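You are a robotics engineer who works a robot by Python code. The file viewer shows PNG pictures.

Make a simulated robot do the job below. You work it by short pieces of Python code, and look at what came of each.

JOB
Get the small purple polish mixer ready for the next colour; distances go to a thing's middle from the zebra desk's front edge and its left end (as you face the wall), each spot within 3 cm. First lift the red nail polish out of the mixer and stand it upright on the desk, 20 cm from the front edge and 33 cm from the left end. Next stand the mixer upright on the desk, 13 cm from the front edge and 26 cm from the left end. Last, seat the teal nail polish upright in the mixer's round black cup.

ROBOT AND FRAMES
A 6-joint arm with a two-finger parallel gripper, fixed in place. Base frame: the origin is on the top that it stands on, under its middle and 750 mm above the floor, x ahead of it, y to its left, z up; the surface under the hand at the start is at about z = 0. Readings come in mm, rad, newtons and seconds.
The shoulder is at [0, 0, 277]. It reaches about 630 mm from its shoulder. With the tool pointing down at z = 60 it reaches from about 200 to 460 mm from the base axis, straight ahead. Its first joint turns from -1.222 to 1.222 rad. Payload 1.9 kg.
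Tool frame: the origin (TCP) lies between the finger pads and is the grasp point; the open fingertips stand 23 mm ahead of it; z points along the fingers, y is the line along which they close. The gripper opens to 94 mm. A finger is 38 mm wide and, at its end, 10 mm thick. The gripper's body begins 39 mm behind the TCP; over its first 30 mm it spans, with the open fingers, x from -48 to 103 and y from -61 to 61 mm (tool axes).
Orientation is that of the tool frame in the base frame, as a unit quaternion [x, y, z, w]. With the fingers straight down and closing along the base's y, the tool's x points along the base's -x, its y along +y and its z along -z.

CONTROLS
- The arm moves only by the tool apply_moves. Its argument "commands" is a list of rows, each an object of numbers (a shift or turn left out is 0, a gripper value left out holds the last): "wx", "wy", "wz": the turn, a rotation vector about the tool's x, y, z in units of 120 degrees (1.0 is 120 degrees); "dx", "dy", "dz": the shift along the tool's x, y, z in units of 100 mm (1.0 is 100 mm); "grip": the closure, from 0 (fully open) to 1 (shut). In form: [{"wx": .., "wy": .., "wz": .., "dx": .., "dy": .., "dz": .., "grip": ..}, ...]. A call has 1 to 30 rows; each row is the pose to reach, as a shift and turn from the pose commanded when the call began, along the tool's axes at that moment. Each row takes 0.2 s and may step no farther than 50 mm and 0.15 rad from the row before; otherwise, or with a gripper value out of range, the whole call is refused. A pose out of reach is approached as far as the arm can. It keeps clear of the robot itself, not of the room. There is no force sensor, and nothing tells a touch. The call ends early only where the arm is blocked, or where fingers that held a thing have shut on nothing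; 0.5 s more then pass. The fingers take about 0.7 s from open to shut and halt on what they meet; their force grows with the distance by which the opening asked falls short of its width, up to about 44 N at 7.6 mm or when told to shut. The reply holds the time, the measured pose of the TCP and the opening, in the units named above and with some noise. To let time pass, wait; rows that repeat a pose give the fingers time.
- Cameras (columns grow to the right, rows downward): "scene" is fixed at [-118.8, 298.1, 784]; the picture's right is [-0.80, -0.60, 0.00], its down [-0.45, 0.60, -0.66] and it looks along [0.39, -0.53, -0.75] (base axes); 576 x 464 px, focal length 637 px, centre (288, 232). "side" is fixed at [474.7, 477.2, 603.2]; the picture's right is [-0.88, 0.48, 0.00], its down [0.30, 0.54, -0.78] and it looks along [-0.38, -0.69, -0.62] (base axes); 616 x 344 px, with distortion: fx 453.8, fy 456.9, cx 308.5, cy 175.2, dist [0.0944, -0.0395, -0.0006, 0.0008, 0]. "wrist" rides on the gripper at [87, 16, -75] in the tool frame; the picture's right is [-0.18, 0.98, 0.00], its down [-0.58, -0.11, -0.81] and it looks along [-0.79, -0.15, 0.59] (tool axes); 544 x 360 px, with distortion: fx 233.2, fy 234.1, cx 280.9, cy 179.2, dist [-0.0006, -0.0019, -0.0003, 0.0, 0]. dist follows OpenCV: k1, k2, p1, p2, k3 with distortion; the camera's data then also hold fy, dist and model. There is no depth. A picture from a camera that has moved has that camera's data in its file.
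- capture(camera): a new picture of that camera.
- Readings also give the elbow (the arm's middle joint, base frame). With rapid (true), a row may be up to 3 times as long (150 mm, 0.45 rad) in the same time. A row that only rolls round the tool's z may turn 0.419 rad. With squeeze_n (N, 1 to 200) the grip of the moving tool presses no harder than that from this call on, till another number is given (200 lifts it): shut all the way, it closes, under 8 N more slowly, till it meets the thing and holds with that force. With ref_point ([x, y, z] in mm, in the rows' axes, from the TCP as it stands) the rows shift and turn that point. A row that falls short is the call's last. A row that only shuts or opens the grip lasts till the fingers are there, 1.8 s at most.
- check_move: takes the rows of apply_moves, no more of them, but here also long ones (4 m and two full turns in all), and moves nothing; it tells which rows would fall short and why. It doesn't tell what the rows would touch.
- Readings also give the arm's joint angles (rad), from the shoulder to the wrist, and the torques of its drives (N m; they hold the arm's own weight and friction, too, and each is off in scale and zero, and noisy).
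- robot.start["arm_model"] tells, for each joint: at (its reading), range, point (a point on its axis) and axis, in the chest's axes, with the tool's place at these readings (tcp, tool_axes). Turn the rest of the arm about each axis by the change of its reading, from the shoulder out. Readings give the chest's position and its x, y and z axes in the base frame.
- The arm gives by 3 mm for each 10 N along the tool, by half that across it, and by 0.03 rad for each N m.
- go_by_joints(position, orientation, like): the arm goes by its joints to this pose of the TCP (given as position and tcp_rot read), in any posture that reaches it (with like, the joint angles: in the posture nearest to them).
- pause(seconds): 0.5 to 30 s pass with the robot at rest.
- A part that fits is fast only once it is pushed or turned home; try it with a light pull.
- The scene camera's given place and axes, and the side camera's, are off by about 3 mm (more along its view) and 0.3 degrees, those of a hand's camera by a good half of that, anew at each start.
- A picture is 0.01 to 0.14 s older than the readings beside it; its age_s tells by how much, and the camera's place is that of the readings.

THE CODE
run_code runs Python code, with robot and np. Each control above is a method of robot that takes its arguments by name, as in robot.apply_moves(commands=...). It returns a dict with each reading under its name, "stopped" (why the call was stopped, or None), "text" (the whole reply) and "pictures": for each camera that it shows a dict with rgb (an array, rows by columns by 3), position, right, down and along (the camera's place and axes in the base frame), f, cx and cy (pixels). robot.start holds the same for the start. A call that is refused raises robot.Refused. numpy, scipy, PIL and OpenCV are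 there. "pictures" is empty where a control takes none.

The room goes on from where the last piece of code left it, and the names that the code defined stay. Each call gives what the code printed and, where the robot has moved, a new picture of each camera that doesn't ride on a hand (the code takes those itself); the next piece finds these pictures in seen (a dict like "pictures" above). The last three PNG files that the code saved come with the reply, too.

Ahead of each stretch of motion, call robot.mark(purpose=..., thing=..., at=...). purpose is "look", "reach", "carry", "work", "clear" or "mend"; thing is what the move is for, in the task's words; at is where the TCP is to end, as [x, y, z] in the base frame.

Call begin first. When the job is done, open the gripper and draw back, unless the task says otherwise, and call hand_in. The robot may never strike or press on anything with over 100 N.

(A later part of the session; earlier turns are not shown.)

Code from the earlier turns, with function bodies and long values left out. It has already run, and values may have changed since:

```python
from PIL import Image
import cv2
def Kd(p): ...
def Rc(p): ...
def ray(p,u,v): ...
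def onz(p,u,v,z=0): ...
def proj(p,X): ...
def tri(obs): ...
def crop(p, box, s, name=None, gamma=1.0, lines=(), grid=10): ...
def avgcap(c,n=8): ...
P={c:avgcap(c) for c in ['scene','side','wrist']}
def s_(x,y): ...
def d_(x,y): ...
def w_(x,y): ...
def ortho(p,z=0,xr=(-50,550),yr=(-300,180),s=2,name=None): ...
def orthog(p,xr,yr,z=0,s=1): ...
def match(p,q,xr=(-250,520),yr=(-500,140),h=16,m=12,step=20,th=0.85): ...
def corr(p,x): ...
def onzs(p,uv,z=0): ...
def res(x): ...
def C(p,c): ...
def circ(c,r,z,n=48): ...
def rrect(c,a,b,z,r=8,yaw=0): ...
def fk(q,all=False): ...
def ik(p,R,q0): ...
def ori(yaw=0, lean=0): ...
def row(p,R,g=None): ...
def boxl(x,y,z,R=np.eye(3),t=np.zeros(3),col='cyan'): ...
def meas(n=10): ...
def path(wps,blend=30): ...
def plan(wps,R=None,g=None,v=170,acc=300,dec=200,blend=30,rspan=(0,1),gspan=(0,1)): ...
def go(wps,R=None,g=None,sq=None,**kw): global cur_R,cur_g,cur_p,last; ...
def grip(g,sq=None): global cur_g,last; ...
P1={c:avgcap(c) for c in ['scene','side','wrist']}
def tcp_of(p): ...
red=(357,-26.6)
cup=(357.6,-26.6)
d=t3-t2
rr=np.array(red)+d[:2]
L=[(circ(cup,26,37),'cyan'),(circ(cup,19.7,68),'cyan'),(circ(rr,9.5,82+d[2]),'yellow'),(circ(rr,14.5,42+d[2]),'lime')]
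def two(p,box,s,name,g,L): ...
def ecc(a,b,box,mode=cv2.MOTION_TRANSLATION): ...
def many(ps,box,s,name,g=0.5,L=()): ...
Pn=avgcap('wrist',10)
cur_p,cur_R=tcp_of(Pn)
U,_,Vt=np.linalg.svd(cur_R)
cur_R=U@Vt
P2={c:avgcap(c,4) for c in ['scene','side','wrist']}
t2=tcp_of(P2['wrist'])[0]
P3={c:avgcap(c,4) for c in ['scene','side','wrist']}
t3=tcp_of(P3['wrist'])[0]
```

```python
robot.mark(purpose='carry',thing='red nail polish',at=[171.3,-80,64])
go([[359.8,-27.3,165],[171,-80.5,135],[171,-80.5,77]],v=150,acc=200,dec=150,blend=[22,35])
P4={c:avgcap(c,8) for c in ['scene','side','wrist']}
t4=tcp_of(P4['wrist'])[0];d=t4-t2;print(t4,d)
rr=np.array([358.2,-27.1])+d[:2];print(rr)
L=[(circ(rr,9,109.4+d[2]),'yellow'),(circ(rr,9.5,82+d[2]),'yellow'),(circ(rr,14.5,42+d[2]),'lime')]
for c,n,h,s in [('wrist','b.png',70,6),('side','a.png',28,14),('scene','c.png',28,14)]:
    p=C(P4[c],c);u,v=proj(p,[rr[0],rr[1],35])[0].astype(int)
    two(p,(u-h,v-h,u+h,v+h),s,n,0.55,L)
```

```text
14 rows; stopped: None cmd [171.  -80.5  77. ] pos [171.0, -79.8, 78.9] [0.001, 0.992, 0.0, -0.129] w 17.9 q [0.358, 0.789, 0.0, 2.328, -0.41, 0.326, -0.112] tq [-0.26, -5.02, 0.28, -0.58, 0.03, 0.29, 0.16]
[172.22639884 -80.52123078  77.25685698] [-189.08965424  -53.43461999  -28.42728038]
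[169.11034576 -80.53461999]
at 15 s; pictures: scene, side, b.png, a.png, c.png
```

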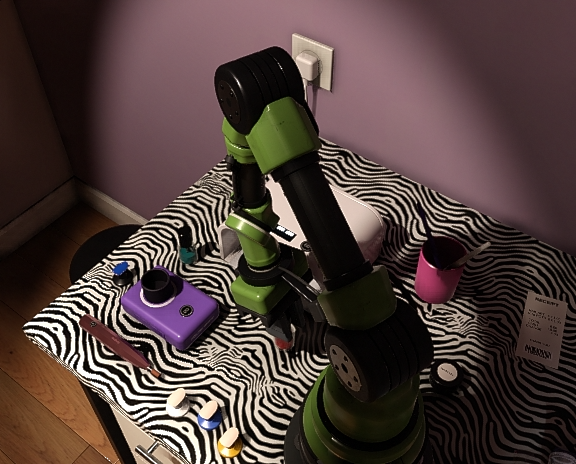

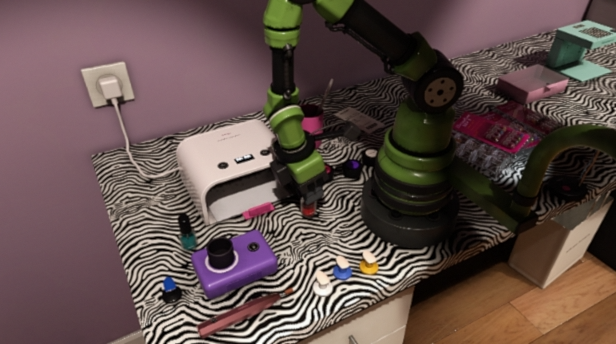

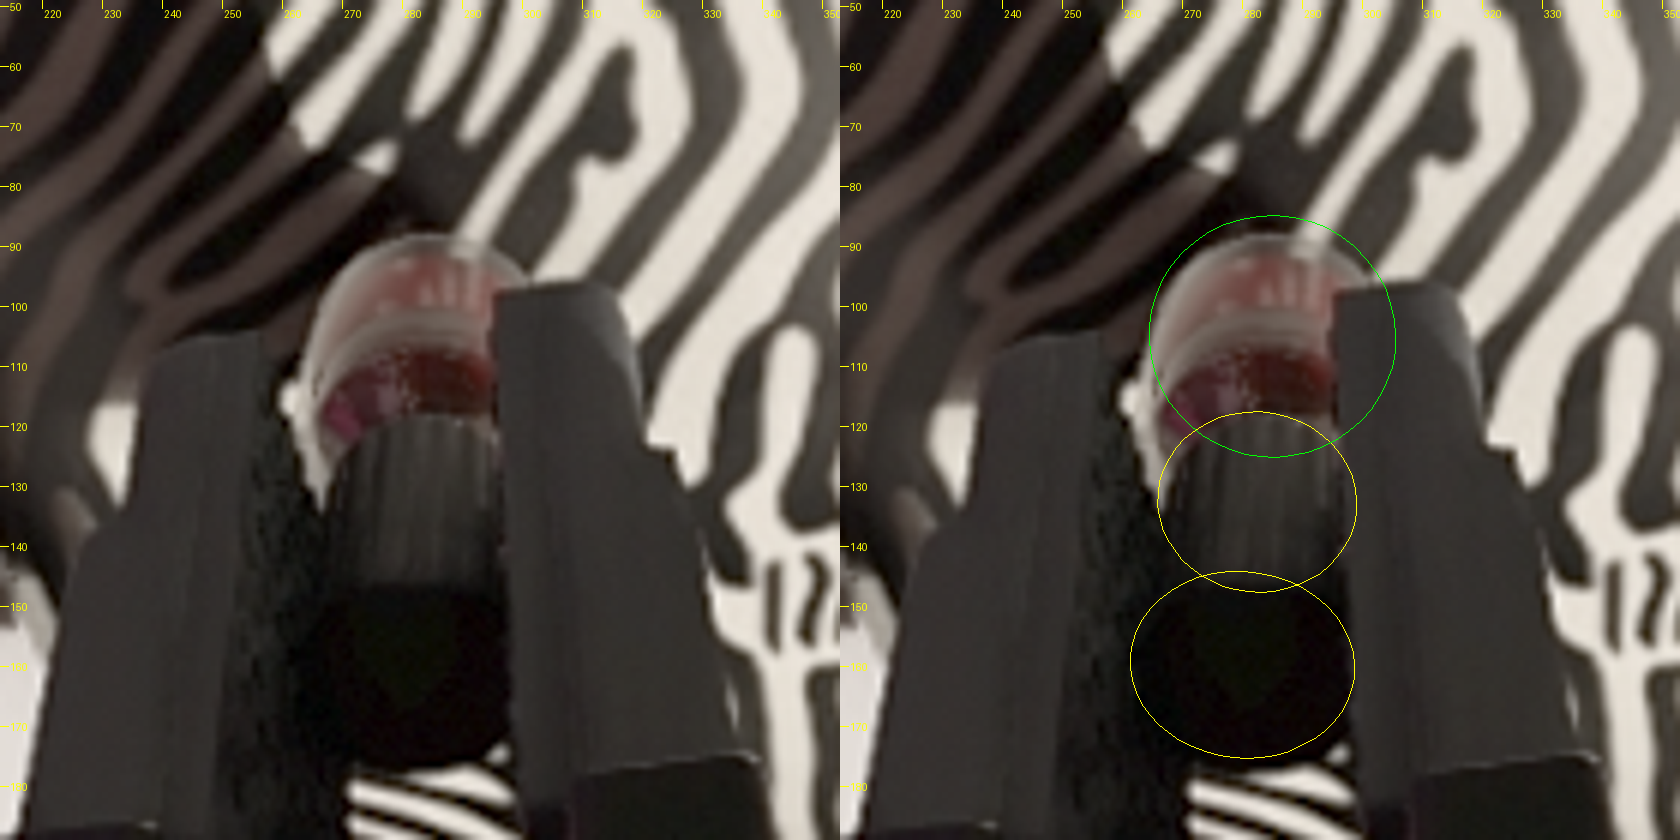

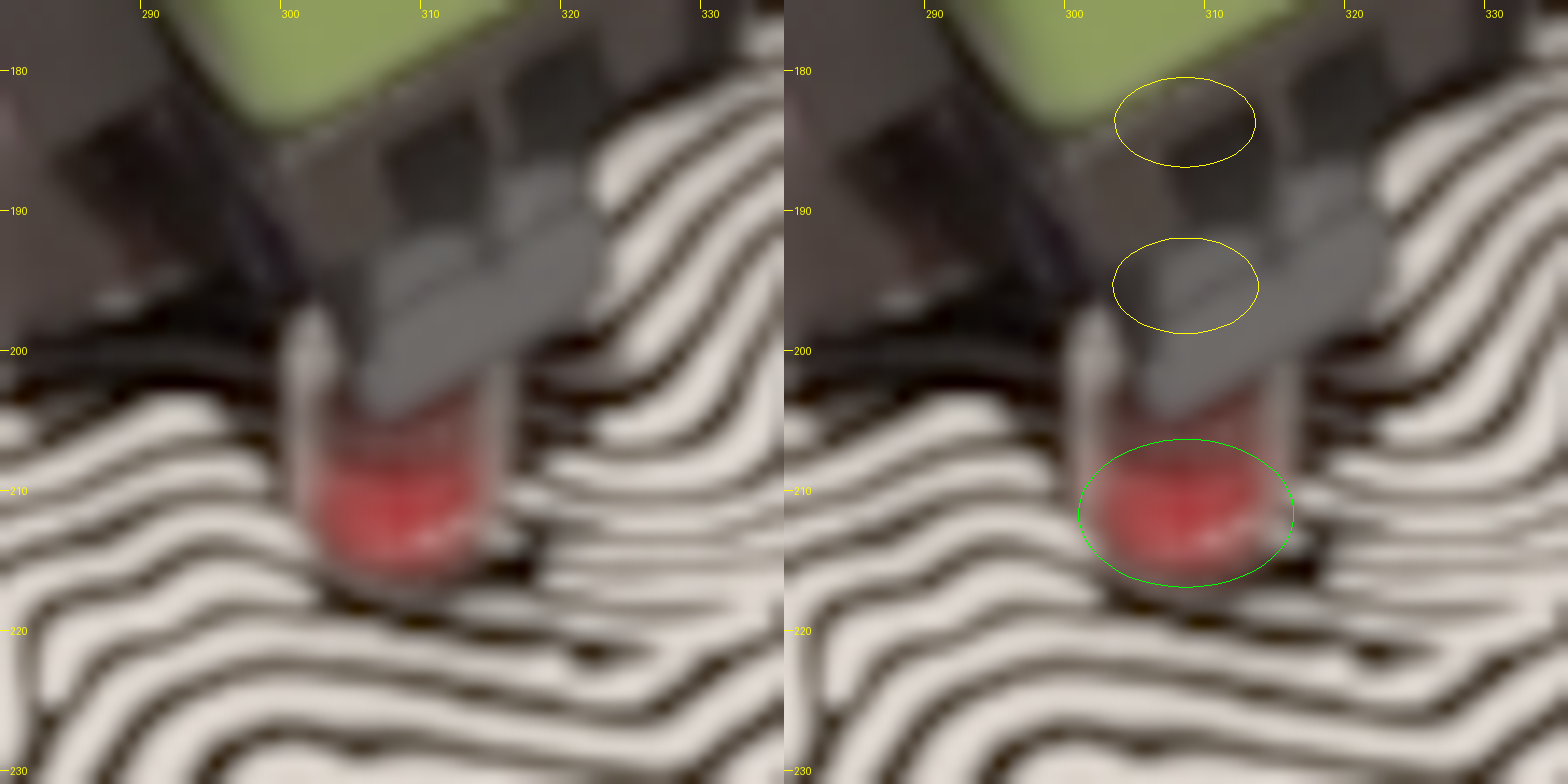

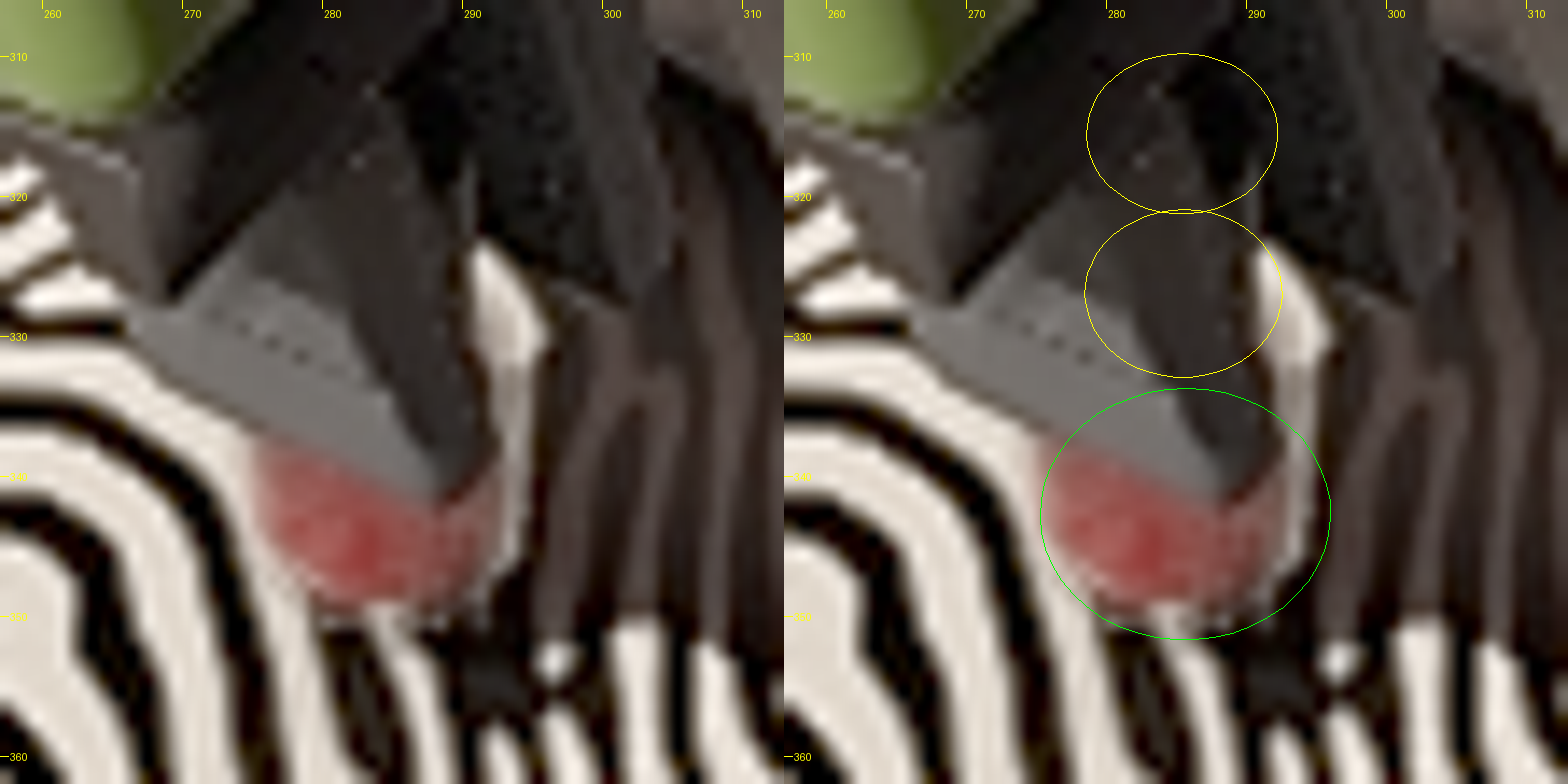

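```python
go([[170.3,-80.3,62]],v=35,acc=100,dec=50)
P5={c:avgcap(c,6) for c in ['scene','side','wrist']}
t5=tcp_of(P5['wrist'])[0];print(t5,t5-t4)
many([P4['wrist'],P5['wrist']],(215,45,345,200),6,'c.png',0.5)
many([P4['side'],P5['side']],(280,180,340,240),12,'a.png',0.5)
print(ecc(P4['wrist'],P5['wrist'],(268,104,294,150)))
```

```text
5 rows; stopped: None cmd [170.3 -80.3  62. ] pos [171.6, -79.2, 63.8] [0.001, 0.991, -0.001, -0.13] w 17.9 q [0.36, 0.852, 0.0, 2.316, -0.469, 0.272, -0.024] tq [-0.55, -4.63, 0.16, -0.91, 0.13, 0.11, 0.17]
[172.0773788  -80.74504801  63.20385732] [ -0.14902004  -0.22381723 -14.05299966]
(0.966, array([ 0.15, -0.07], dtype=float32))
at 17 s; pictures: scene, side, c.png, a.png
```

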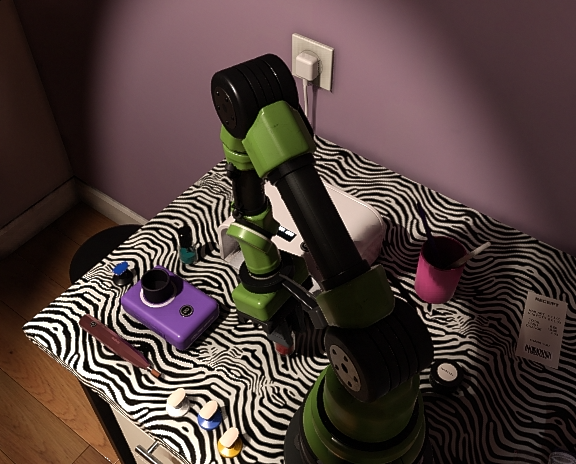

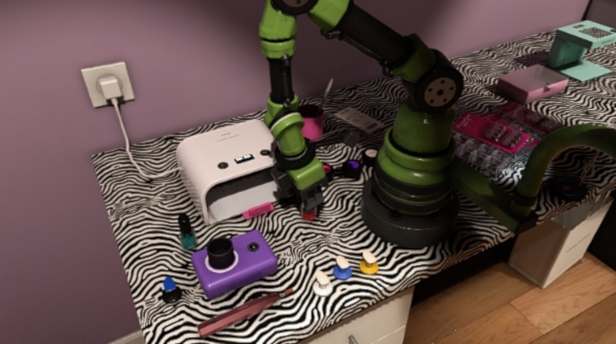

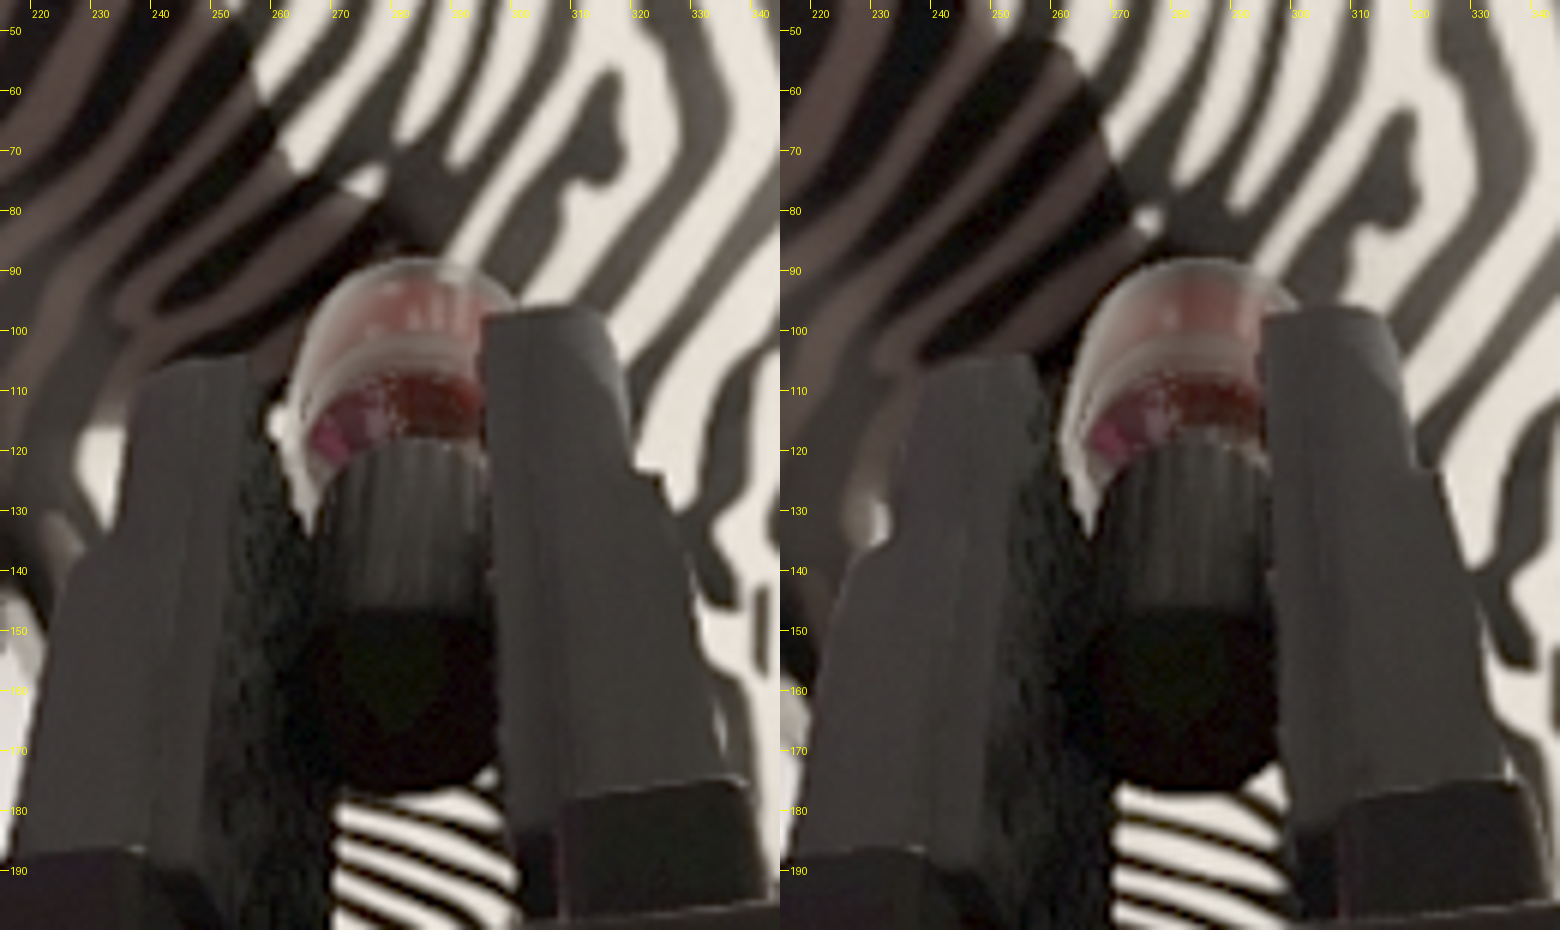

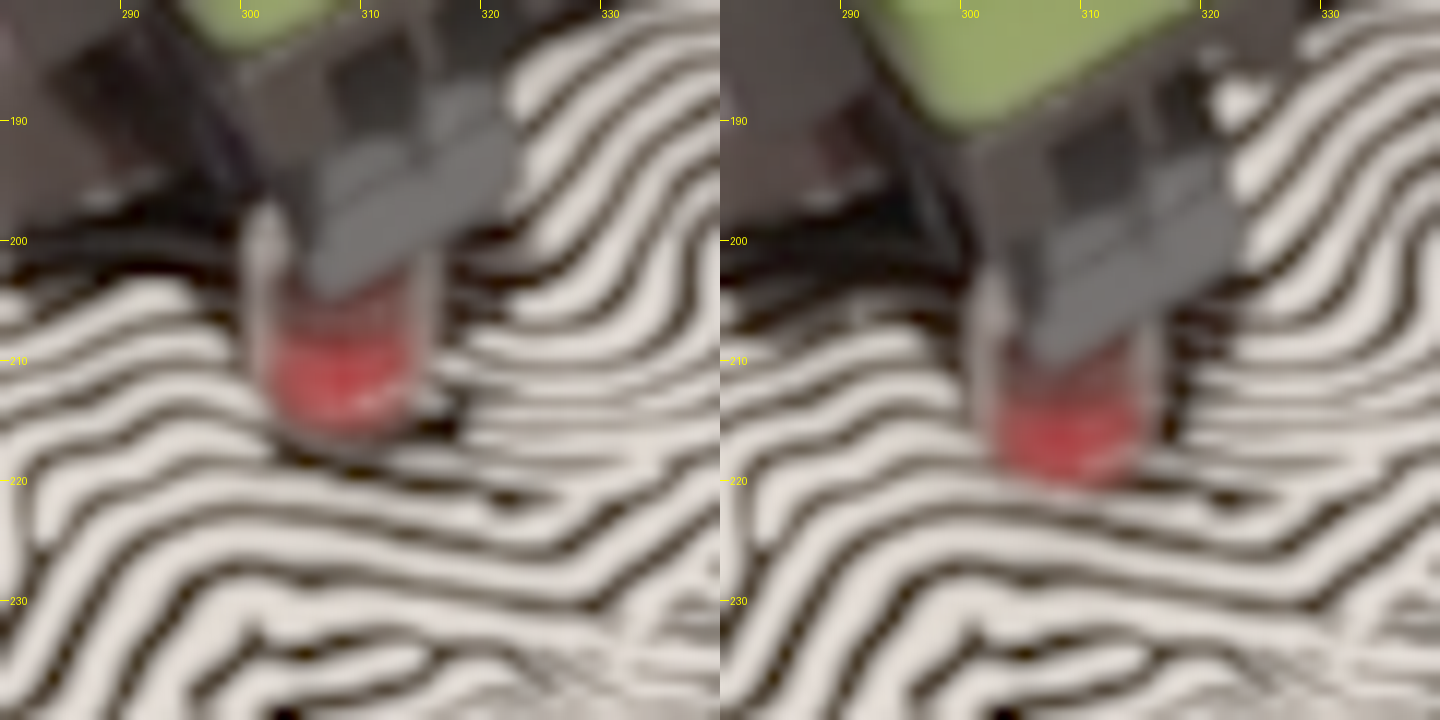

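```python
robot.mark(purpose='clear',thing='red nail polish',at=[175,-80,115])
grip(0.55)
go([[174,-80,112]],v=120,acc=300,dec=500)
robot.mark(purpose='reach',thing='purple polish mixer',at=[342,-26.6,36])
go([[190,-75,128],[341,-27,128],[341,-27,78]],ori(0,8),0,v=170,blend=[15,45],gspan=(0.15,0.55),rspan=(0,.8))
P6={c:avgcap(c,6) for c in ['scene','side','wrist']}
t6,R6=tcp_of(P6['wrist']);print(t6)
mc=(337.6,-26.6)
def fing(t,R,w): return boxl((-19,19),(w/2,w/2+10),(23,-20),R,t,'yellow')+boxl((-19,19),(-w/2,-w/2-10),(23,-20),R,t,'yellow')
L=[(rrect(mc,125,83,30),'lime'),(circ(cup,26,37),'cyan'),(circ(cup,19.7,68),'cyan'),(circ(cup,17,68),'cyan')]+fing(t6,R6,94.3)
crop(C(P6['wrist'],'wrist'),(120,20,440,230),5,'b.png',0.55,L)
rr=(169.5,-80.6)
L=[(circ(rr,9,67.4),'yellow'),(circ(rr,14.5,0),'lime')]
for c,n,h,s in [('side','a.png',28,12),('scene','c.png',28,12)]:
    p=C(P6[c],c);u,v=proj(p,[rr[0],rr[1],35])[0].astype(int)
    two(p,(u-h,v-h,u+h,v+h),s,n,0.55,L)
```

```text
grip; stopped: None [171.7, -80.9, 62.1] w 41.9 tq [0.11, -5.47, 0.23, -0.12, 0.21, 0.31, 0.1]
4 rows; stopped: None cmd [174. -80. 112.] pos [174.6, -82.4, 110.5] [0.001, 0.992, -0.001, -0.129] w 41.9 q [0.361, 0.646, 0.0, 2.328, -0.351, 0.489, -0.265] tq [0.04, -4.59, 0.23, -1.12, 0.04, 0.34, 0.17]
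10 rows; stopped: None cmd [341. -27.  78.] pos [342.9, -28.2, 79.1] [0.0, 0.998, -0.001, -0.07] w 94.1 q [0.075, 1.004, 0.0, 1.52, -0.248, 0.881, -0.293] tq [0.27, -7.9, 0.18, -2.53, 0.12, 0.26, 0.08]
[343.1716415  -27.57025122  77.57423732]
at 21 s; pictures: scene, side, b.png, a.png, c.png
```

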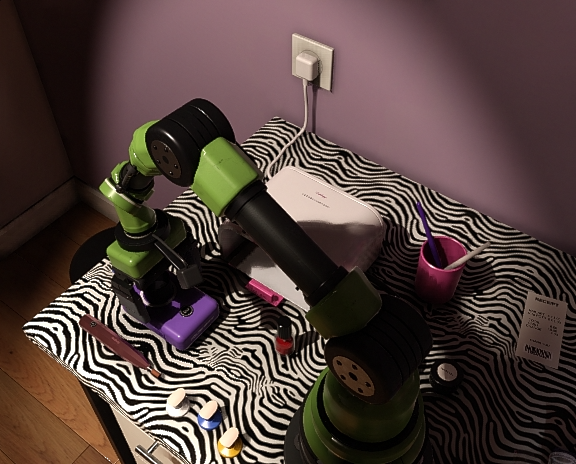

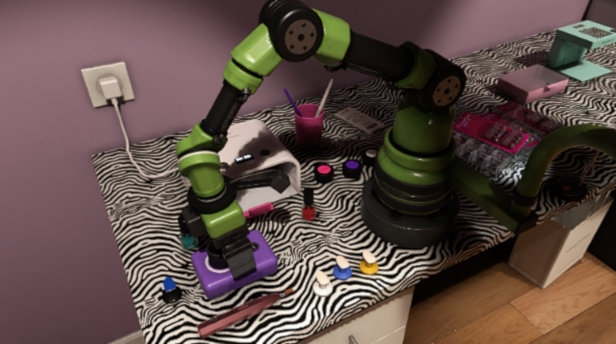

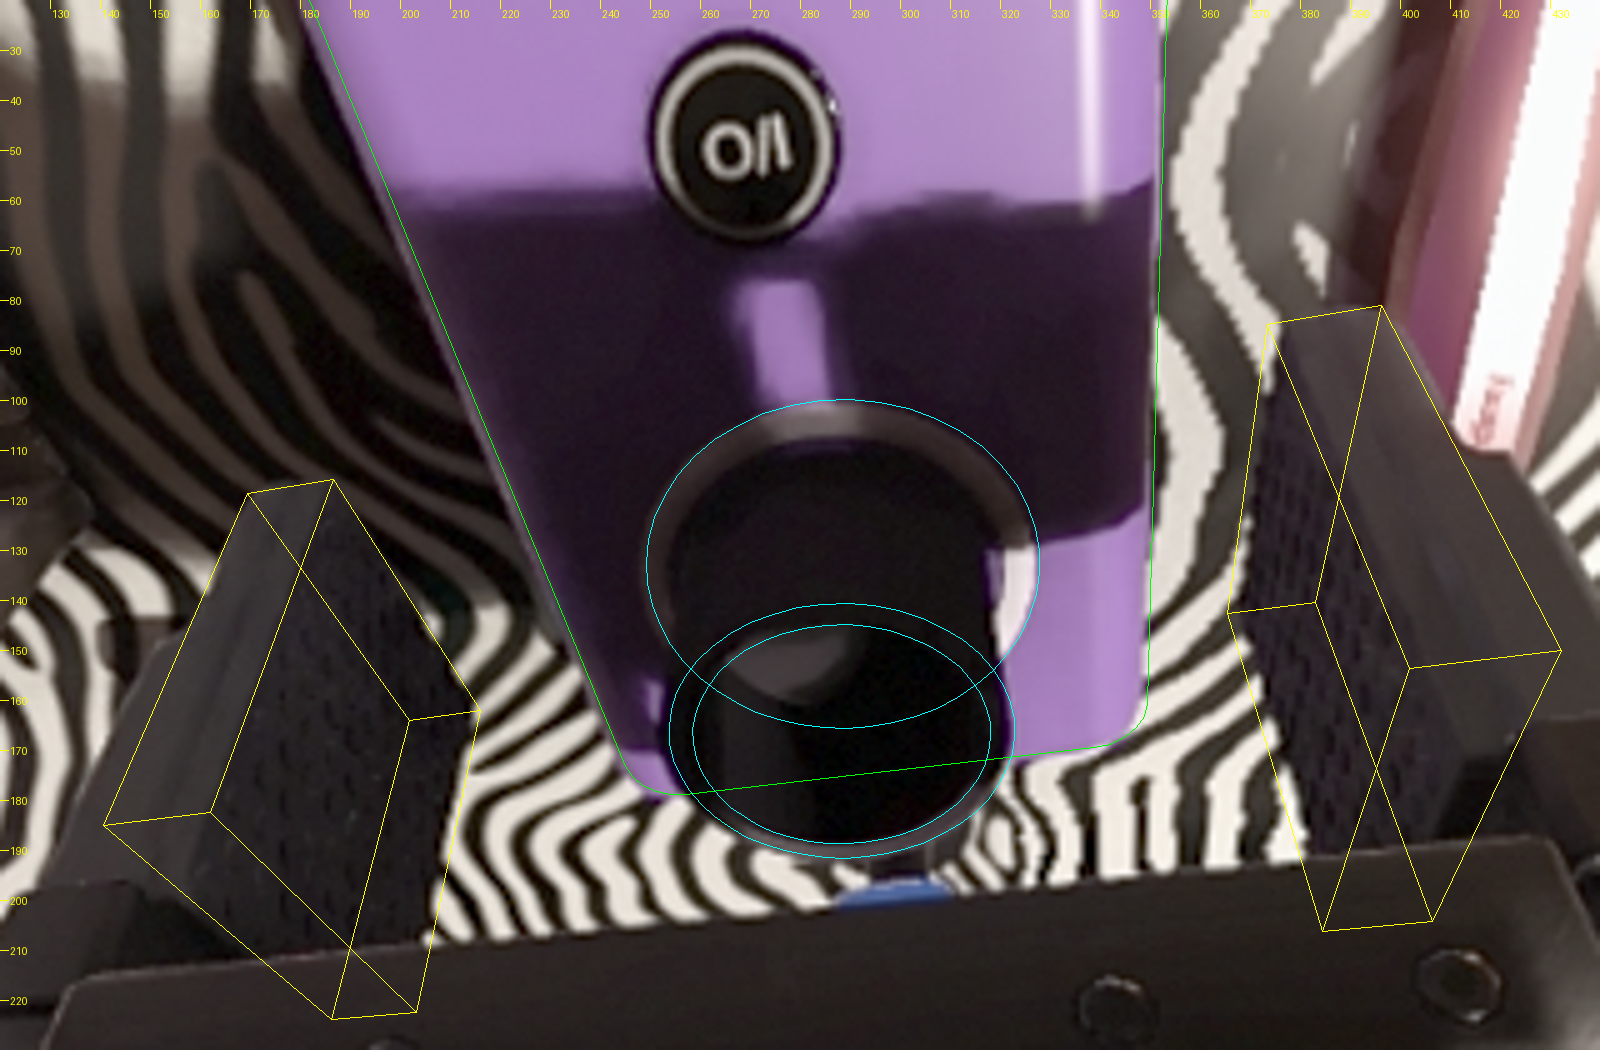

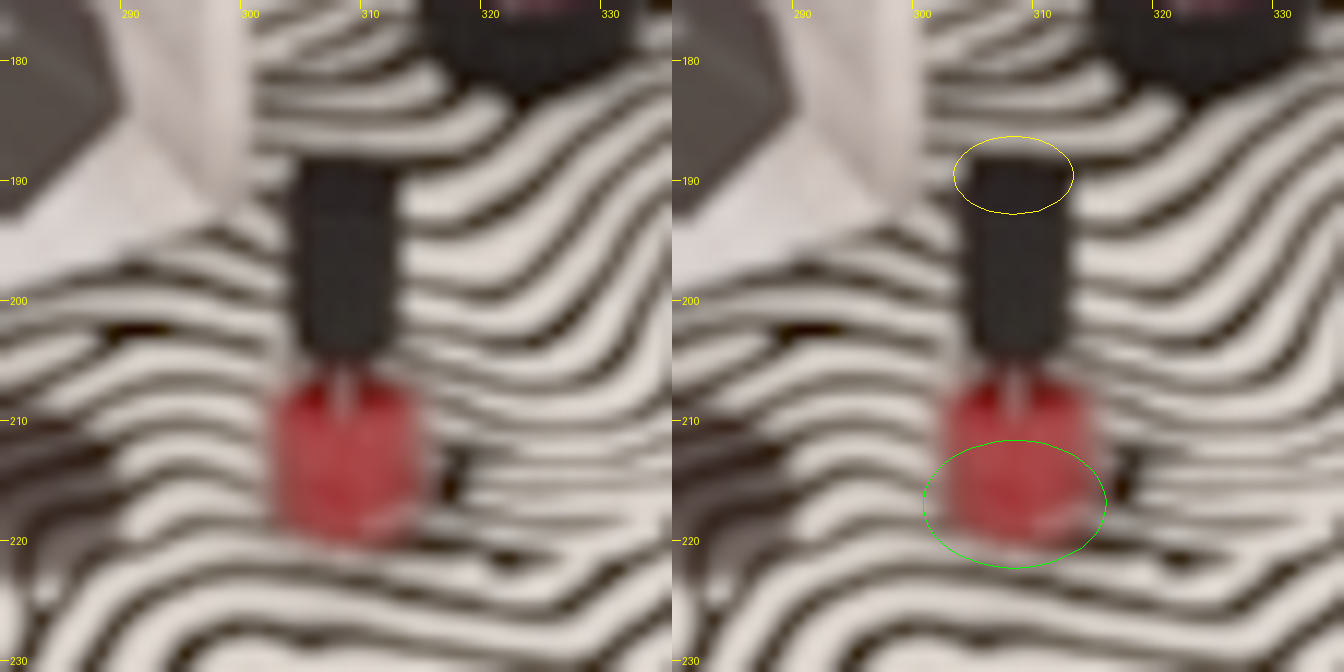

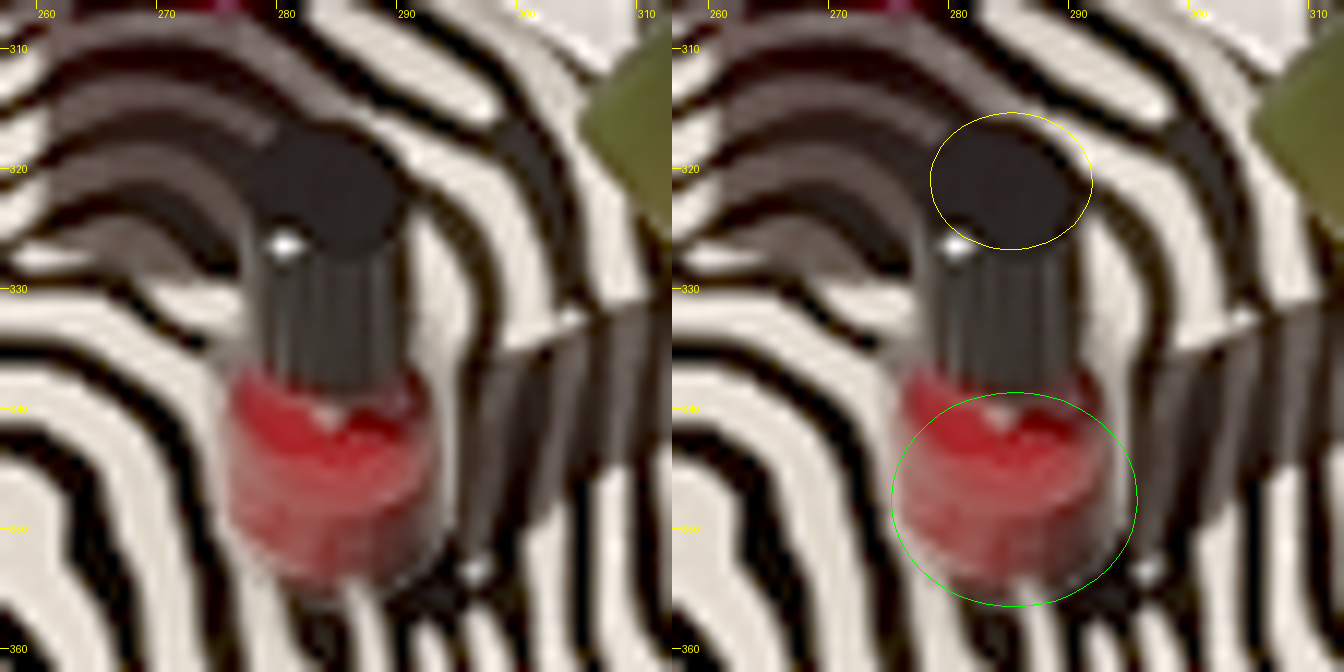

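```python
robot.mark(purpose='reach',thing='purple polish mixer',at=[342,-26.6,36.5])
go([[340,-26.5,36.5]],v=70,dec=120)
grip(1,44)
P7={c:avgcap(c,4) for c in ['scene','side','wrist']}
t7,R7=tcp_of(P7['wrist']);print(t7)
if last['gripper_width']>75:
    robot.mark(purpose='carry',thing='purple polish mixer',at=[243,-10,36])
    go([[339,-26.5,53]],v=45,acc=80,dec=250)
P8={c:avgcap(c,4) for c in ['scene','side','wrist']}
t8,R8=tcp_of(P8['wrist']);print(t8)
many([P7['wrist'],P8['wrist']],(130,0,420,230),3,'c.png',0.5)
many([P7['side'],P8['side']],(170,200,300,310),6,'a.png',0.5)
```

```text
5 rows; stopped: None cmd [340.  -26.5  36.5] pos [340.7, -26.8, 37.5] [0.0, 0.997, -0.001, -0.071] w 94.1 q [0.073, 1.126, 0.0, 1.496, -0.218, 0.768, -0.255] tq [-0.21, -8.82, 0.26, -1.89, 0.26, 0.16, 0.17]
grip; stopped: None [340.5, -26.8, 37.7] w 84.8 tq [-0.01, -8.74, 0.3, -2.56, 0.21, 0.32, 0.1]
[340.2269831  -25.80705163  35.80429117]
4 rows; stopped: None cmd [339.  -26.5  53. ] pos [341.1, -25.2, 53.3] [0.001, 0.998, -0.001, -0.07] w 84.8 q [0.072, 1.073, 0.0, 1.515, -0.229, 0.805, -0.264] tq [-0.08, -9.39, 0.17, -2.81, 0.06, 0.46, 0.09]
[340.99923194 -25.96812867  51.84389252]
at 25 s; pictures: scene, side, c.png, a.png
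```

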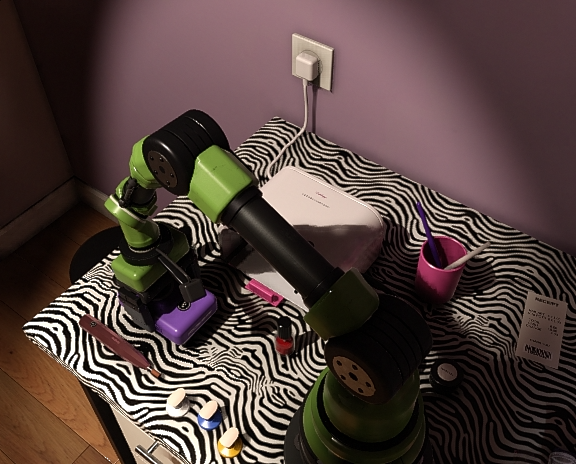

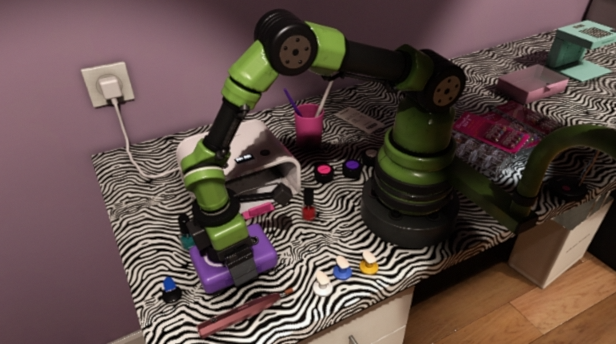

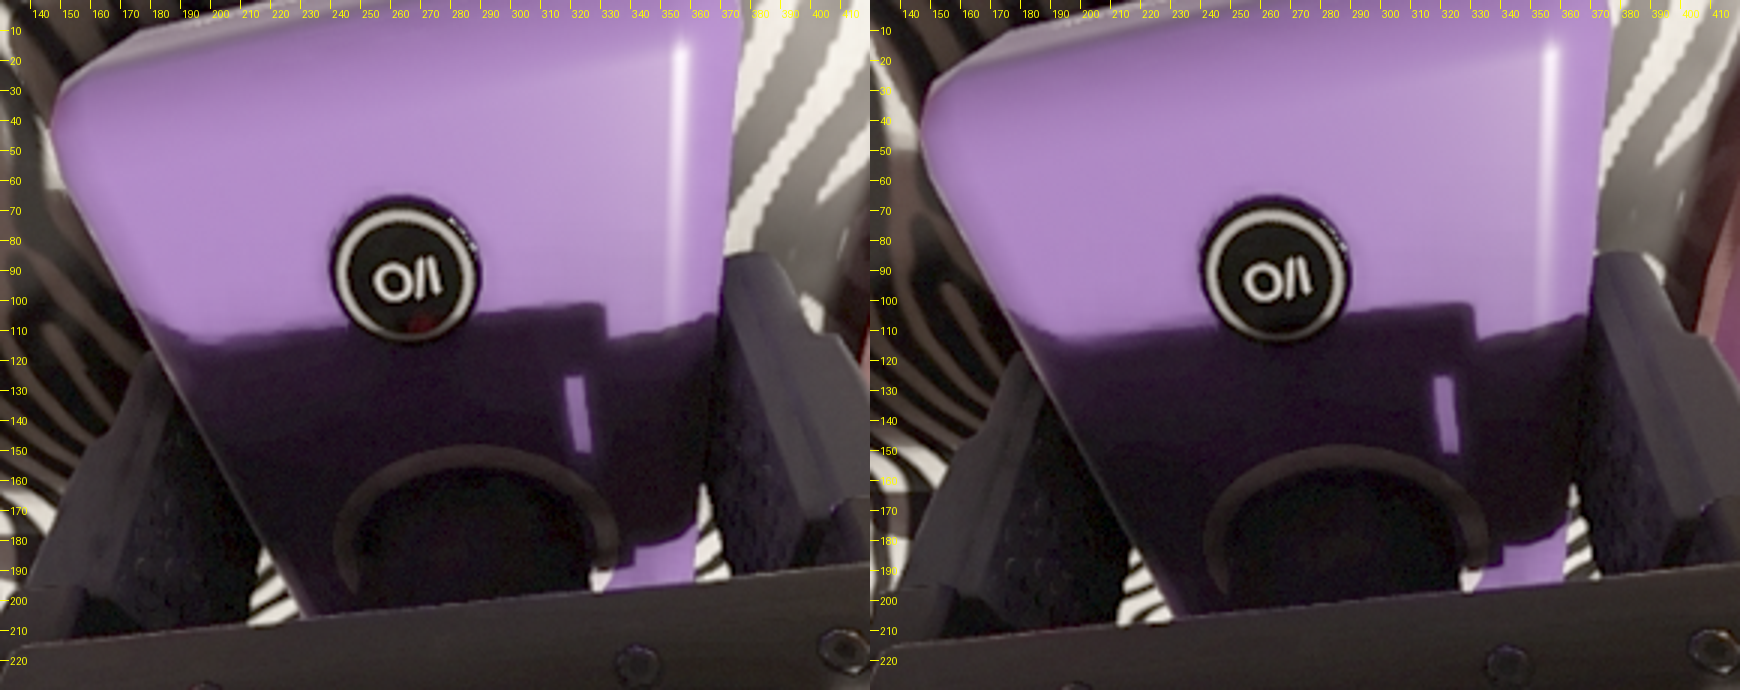

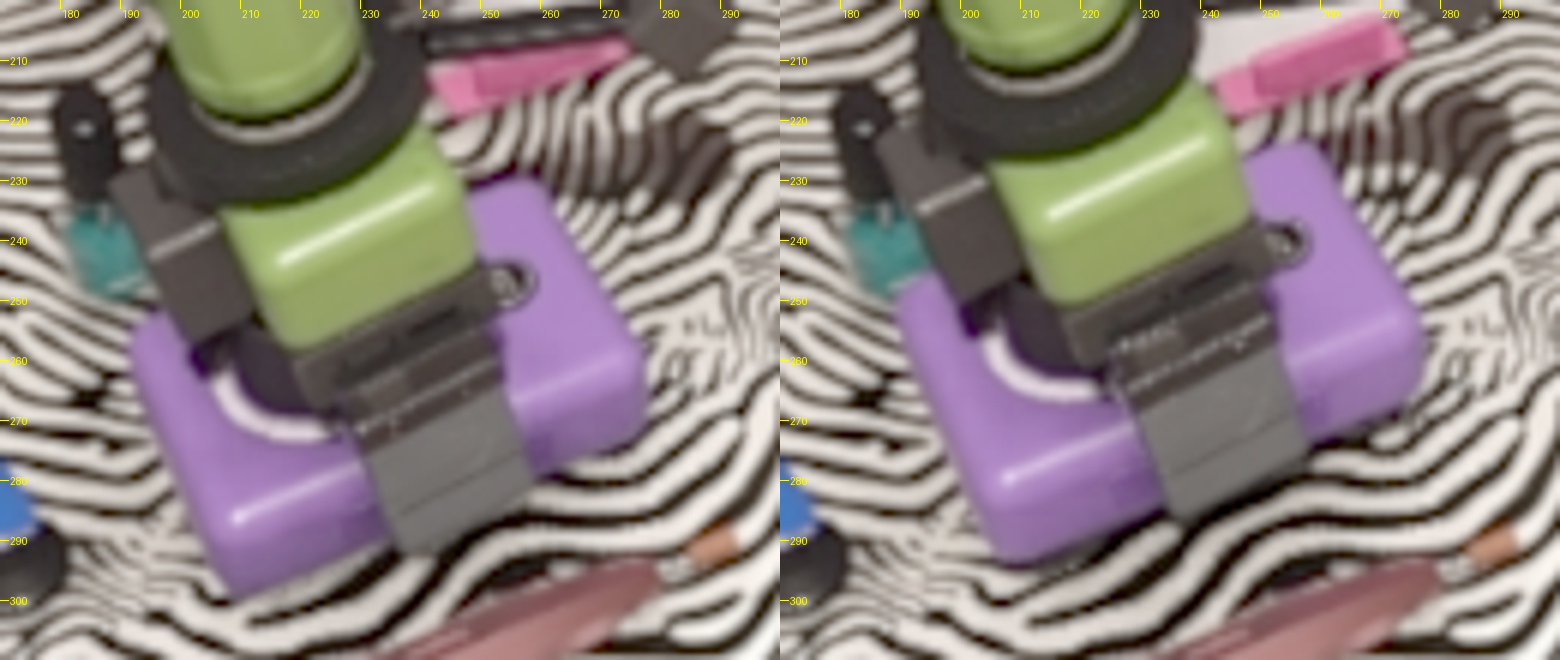

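```python
robot.mark(purpose='carry',thing='purple polish mixer',at=[241,-10,35.5])
go([[315,-23,62],[240,-10.5,60],[240,-10.5,35]],v=100,acc=150,dec=80,blend=[15,16])
P9={c:avgcap(c,4) for c in ['scene','side','wrist']}
t9,R9=tcp_of(P9['wrist']);print(t9,t9-t7)
many([P8['wrist'],P9['wrist']],(130,0,420,230),3,'c.png',0.5)
crop(P9['side'],(220,170,400,320),6,'a.png',0.6)
# clearance plan for the teal bottle
for yaw,lean in [(0,8),(0,12),(-10,10)]:
    q=last['joint angles']
    for p in [[389,-119,64],[389,-119,150],[260,-10,150],[260,-10,107]]:
        q,e=ik(np.array(p),ori(yaw,lean),q);print(yaw,lean,p,q.round(2))
    R=ori(yaw,lean);print('camera low corners',[(np.array([389,-119,64])+R@np.array(c)).round(0) for c in [(87,0,-58),(103,0,-62),(24,-52,-39),(24,-52,-100)]])
```

```text
11 rows; stopped: None cmd [240.  -10.5  35. ] pos [240.6, -11.6, 36.2] [0.001, 0.998, -0.001, -0.07] w 84.8 q [0.04, 0.967, 0.0, 2.107, -0.096, 0.239, -0.061] tq [-0.03, -6.5, 0.17, -1.35, 0.29, 0.41, -0.01]
[241.20521415  -9.91607159  35.77353044] [-9.90217689e+01  1.58909800e+01 -3.07607300e-02]
0 8 [389, -119, 64] [ 0.28  1.26  0.    0.95 -0.39  1.25 -0.61]
0 8 [389, -119, 150] [ 0.28  1.06  0.    0.96 -0.47  1.49 -0.7 ]
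0 8 [260, -10, 150] [ 0.04  0.58  0.    2.04 -0.21  0.77 -0.23]
0 8 [260, -10, 107] [ 0.04  0.73  0.    2.05 -0.16  0.58 -0.18]
camera low corners [array([ 311., -119.,  134.]), array([ 296., -119.,  140.]), array([ 371., -171.,  106.]), array([ 379., -171.,  166.])]
0 12 [389, -119, 64] [ 0.28  1.33  0.    0.8  -0.47  1.44 -0.66]
0 12 [389, -119, 150] [ 0.28  1.13  0.    0.82 -0.56  1.68 -0.77]
0 12 [260, -10, 150] [ 0.04  0.62  0.    1.98 -0.24  0.88 -0.26]
0 12 [260, -10, 107] [ 0.04  0.76  0.    1.99 -0.2   0.7  -0.21]
camera low corners [array([ 316., -119.,  139.]), array([ 301., -119.,  146.]), array([ 374., -171.,  107.]), array([ 386., -171.,  167.])]
-10 10 [389, -119, 64] [ 0.29  1.3   0.    0.86 -0.41  1.36 -0.49]
-10 10 [389, -119, 150] [ 0.29  1.1   0.    0.88 -0.49  1.6  -0.58]
-10 10 [260, -10, 150] [ 0.06  0.6   0.    2.01 -0.18  0.82 -0.12]
-10 10 [260, -10, 107] [ 0.06  0.74  0.    2.02 -0.13  0.64 -0.08]
camera low corners [array([ 315., -106.,  136.]), array([ 300., -103.,  143.]), array([ 363., -167.,  107.]), array([ 374., -169.,  167.])]
at 27 s; pictures: scene, side, c.png, a.png
```

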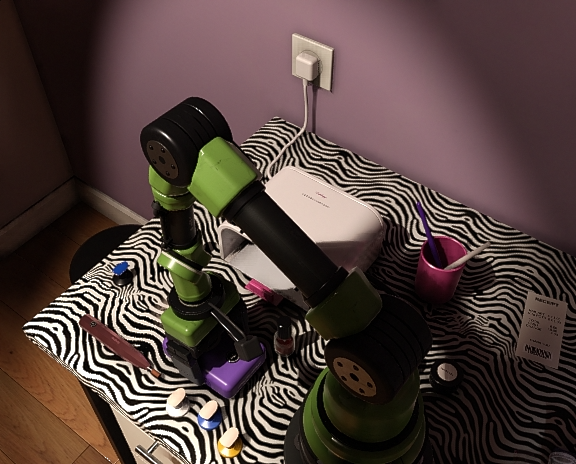

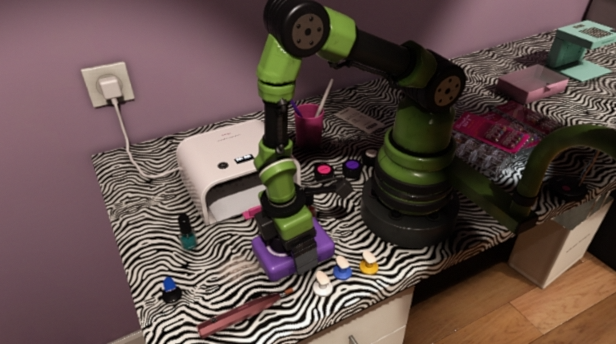

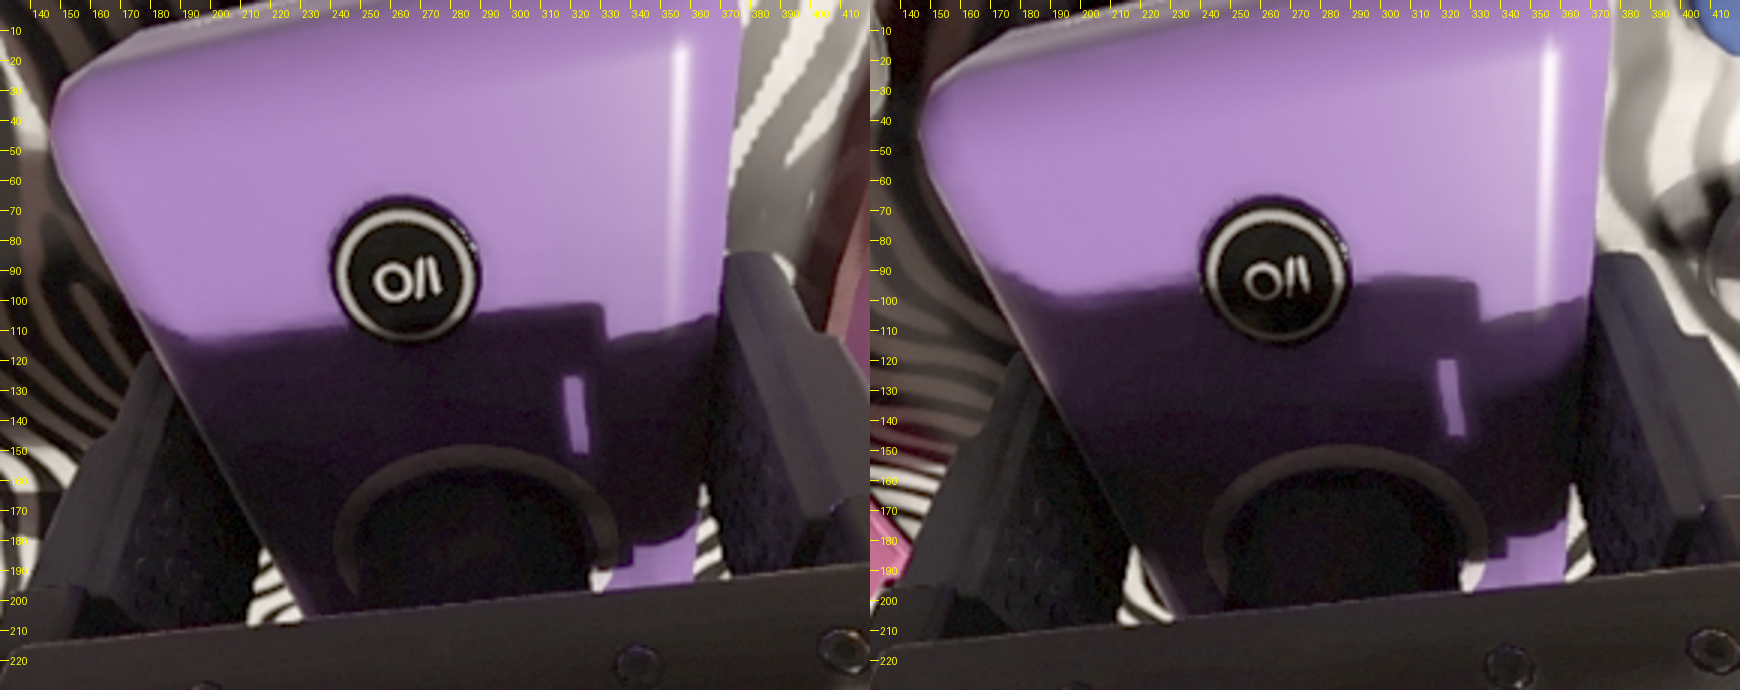

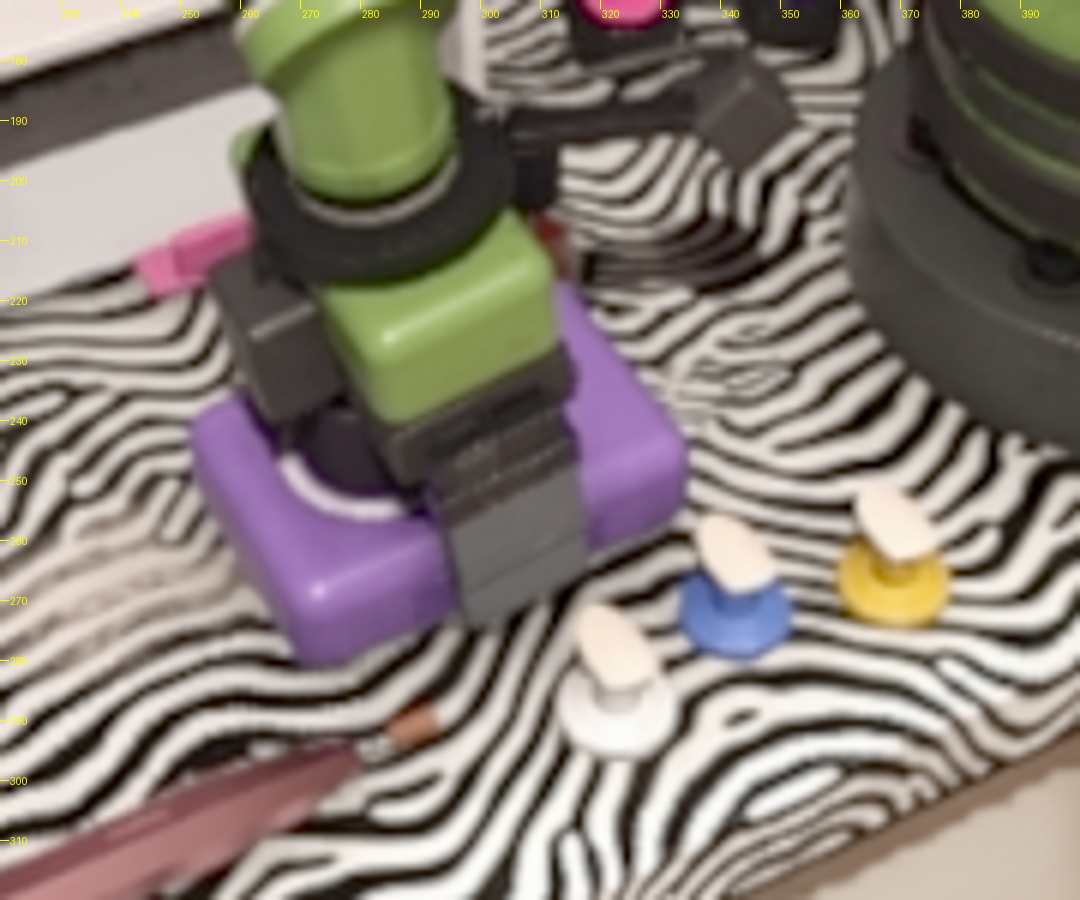

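```python
robot.mark(purpose='clear',thing='purple polish mixer',at=[241,-10,85])
grip(0)
go([[240,-10.5,85]],v=120,acc=250,dec=600)
robot.mark(purpose='reach',thing='teal nail polish',at=[388.5,-119,64])
go([[250,-15,128],[387,-118.7,142],[387,-118.7,108]],ori(0,8),0.56,v=170,blend=[25,32],gspan=(0.25,0.55))
P10={c:avgcap(c,8) for c in ['scene','side','wrist']}
t10,R10=tcp_of(P10['wrist']);print(t10)
teal=(387.2,-118.9)
L=[(circ(teal,9,67.5),'yellow'),(circ(teal,9.3,40),'yellow'),(circ(teal,13.5,1),'red')]+fing(t10,R10,last['gripper_width'])
crop(C(P10['wrist'],'wrist'),(150,20,400,220),5,'b.png',0.55,L)
mc2=(238.6,-10.1);cup2=(258.6,-10.1)
L=[(rrect(mc2,125,85,30),'lime'),(circ(cup2,26,37),'cyan'),(circ(cup2,19.7,68),'cyan'),(circ(cup2,17,68),'cyan')]
crop(C(P10['side'],'side'),(190,180,350,300),9,'a.png',0.6,L)
crop(C(P10['scene'],'scene'),(130,270,310,410),8,'c.png',0.6,L)
```

```text
grip; stopped: None [240.7, -11.2, 36.4] w 94.2 tq [-0.09, -6.41, 0.26, -0.82, 0.11, 0.27, 0.11]
4 rows; stopped: None cmd [240.  -10.5  85. ] pos [239.3, -9.2, 87.2] [0.002, 0.998, -0.001, -0.068] w 94.2 q [0.035, 0.773, 0.0, 2.161, -0.122, 0.401, -0.112] tq [-0.38, -6.48, 0.22, -1.16, 0.07, 0.36, 0.09]
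11 rows; stopped: None cmd [ 387.  -118.7  108. ] pos [388.3, -118.5, 108.2] [0.003, 0.998, 0.0, -0.069] w 42.1 q [0.281, 1.14, 0.0, 1.002, -0.419, 1.339, -0.632] tq [0.17, -8.79, 0.25, -2.81, 0.21, 0.13, 0.18]
[ 388.97940691 -117.15069198  106.42792977]
at 32 s; pictures: scene, side, b.png, a.png, c.png
```

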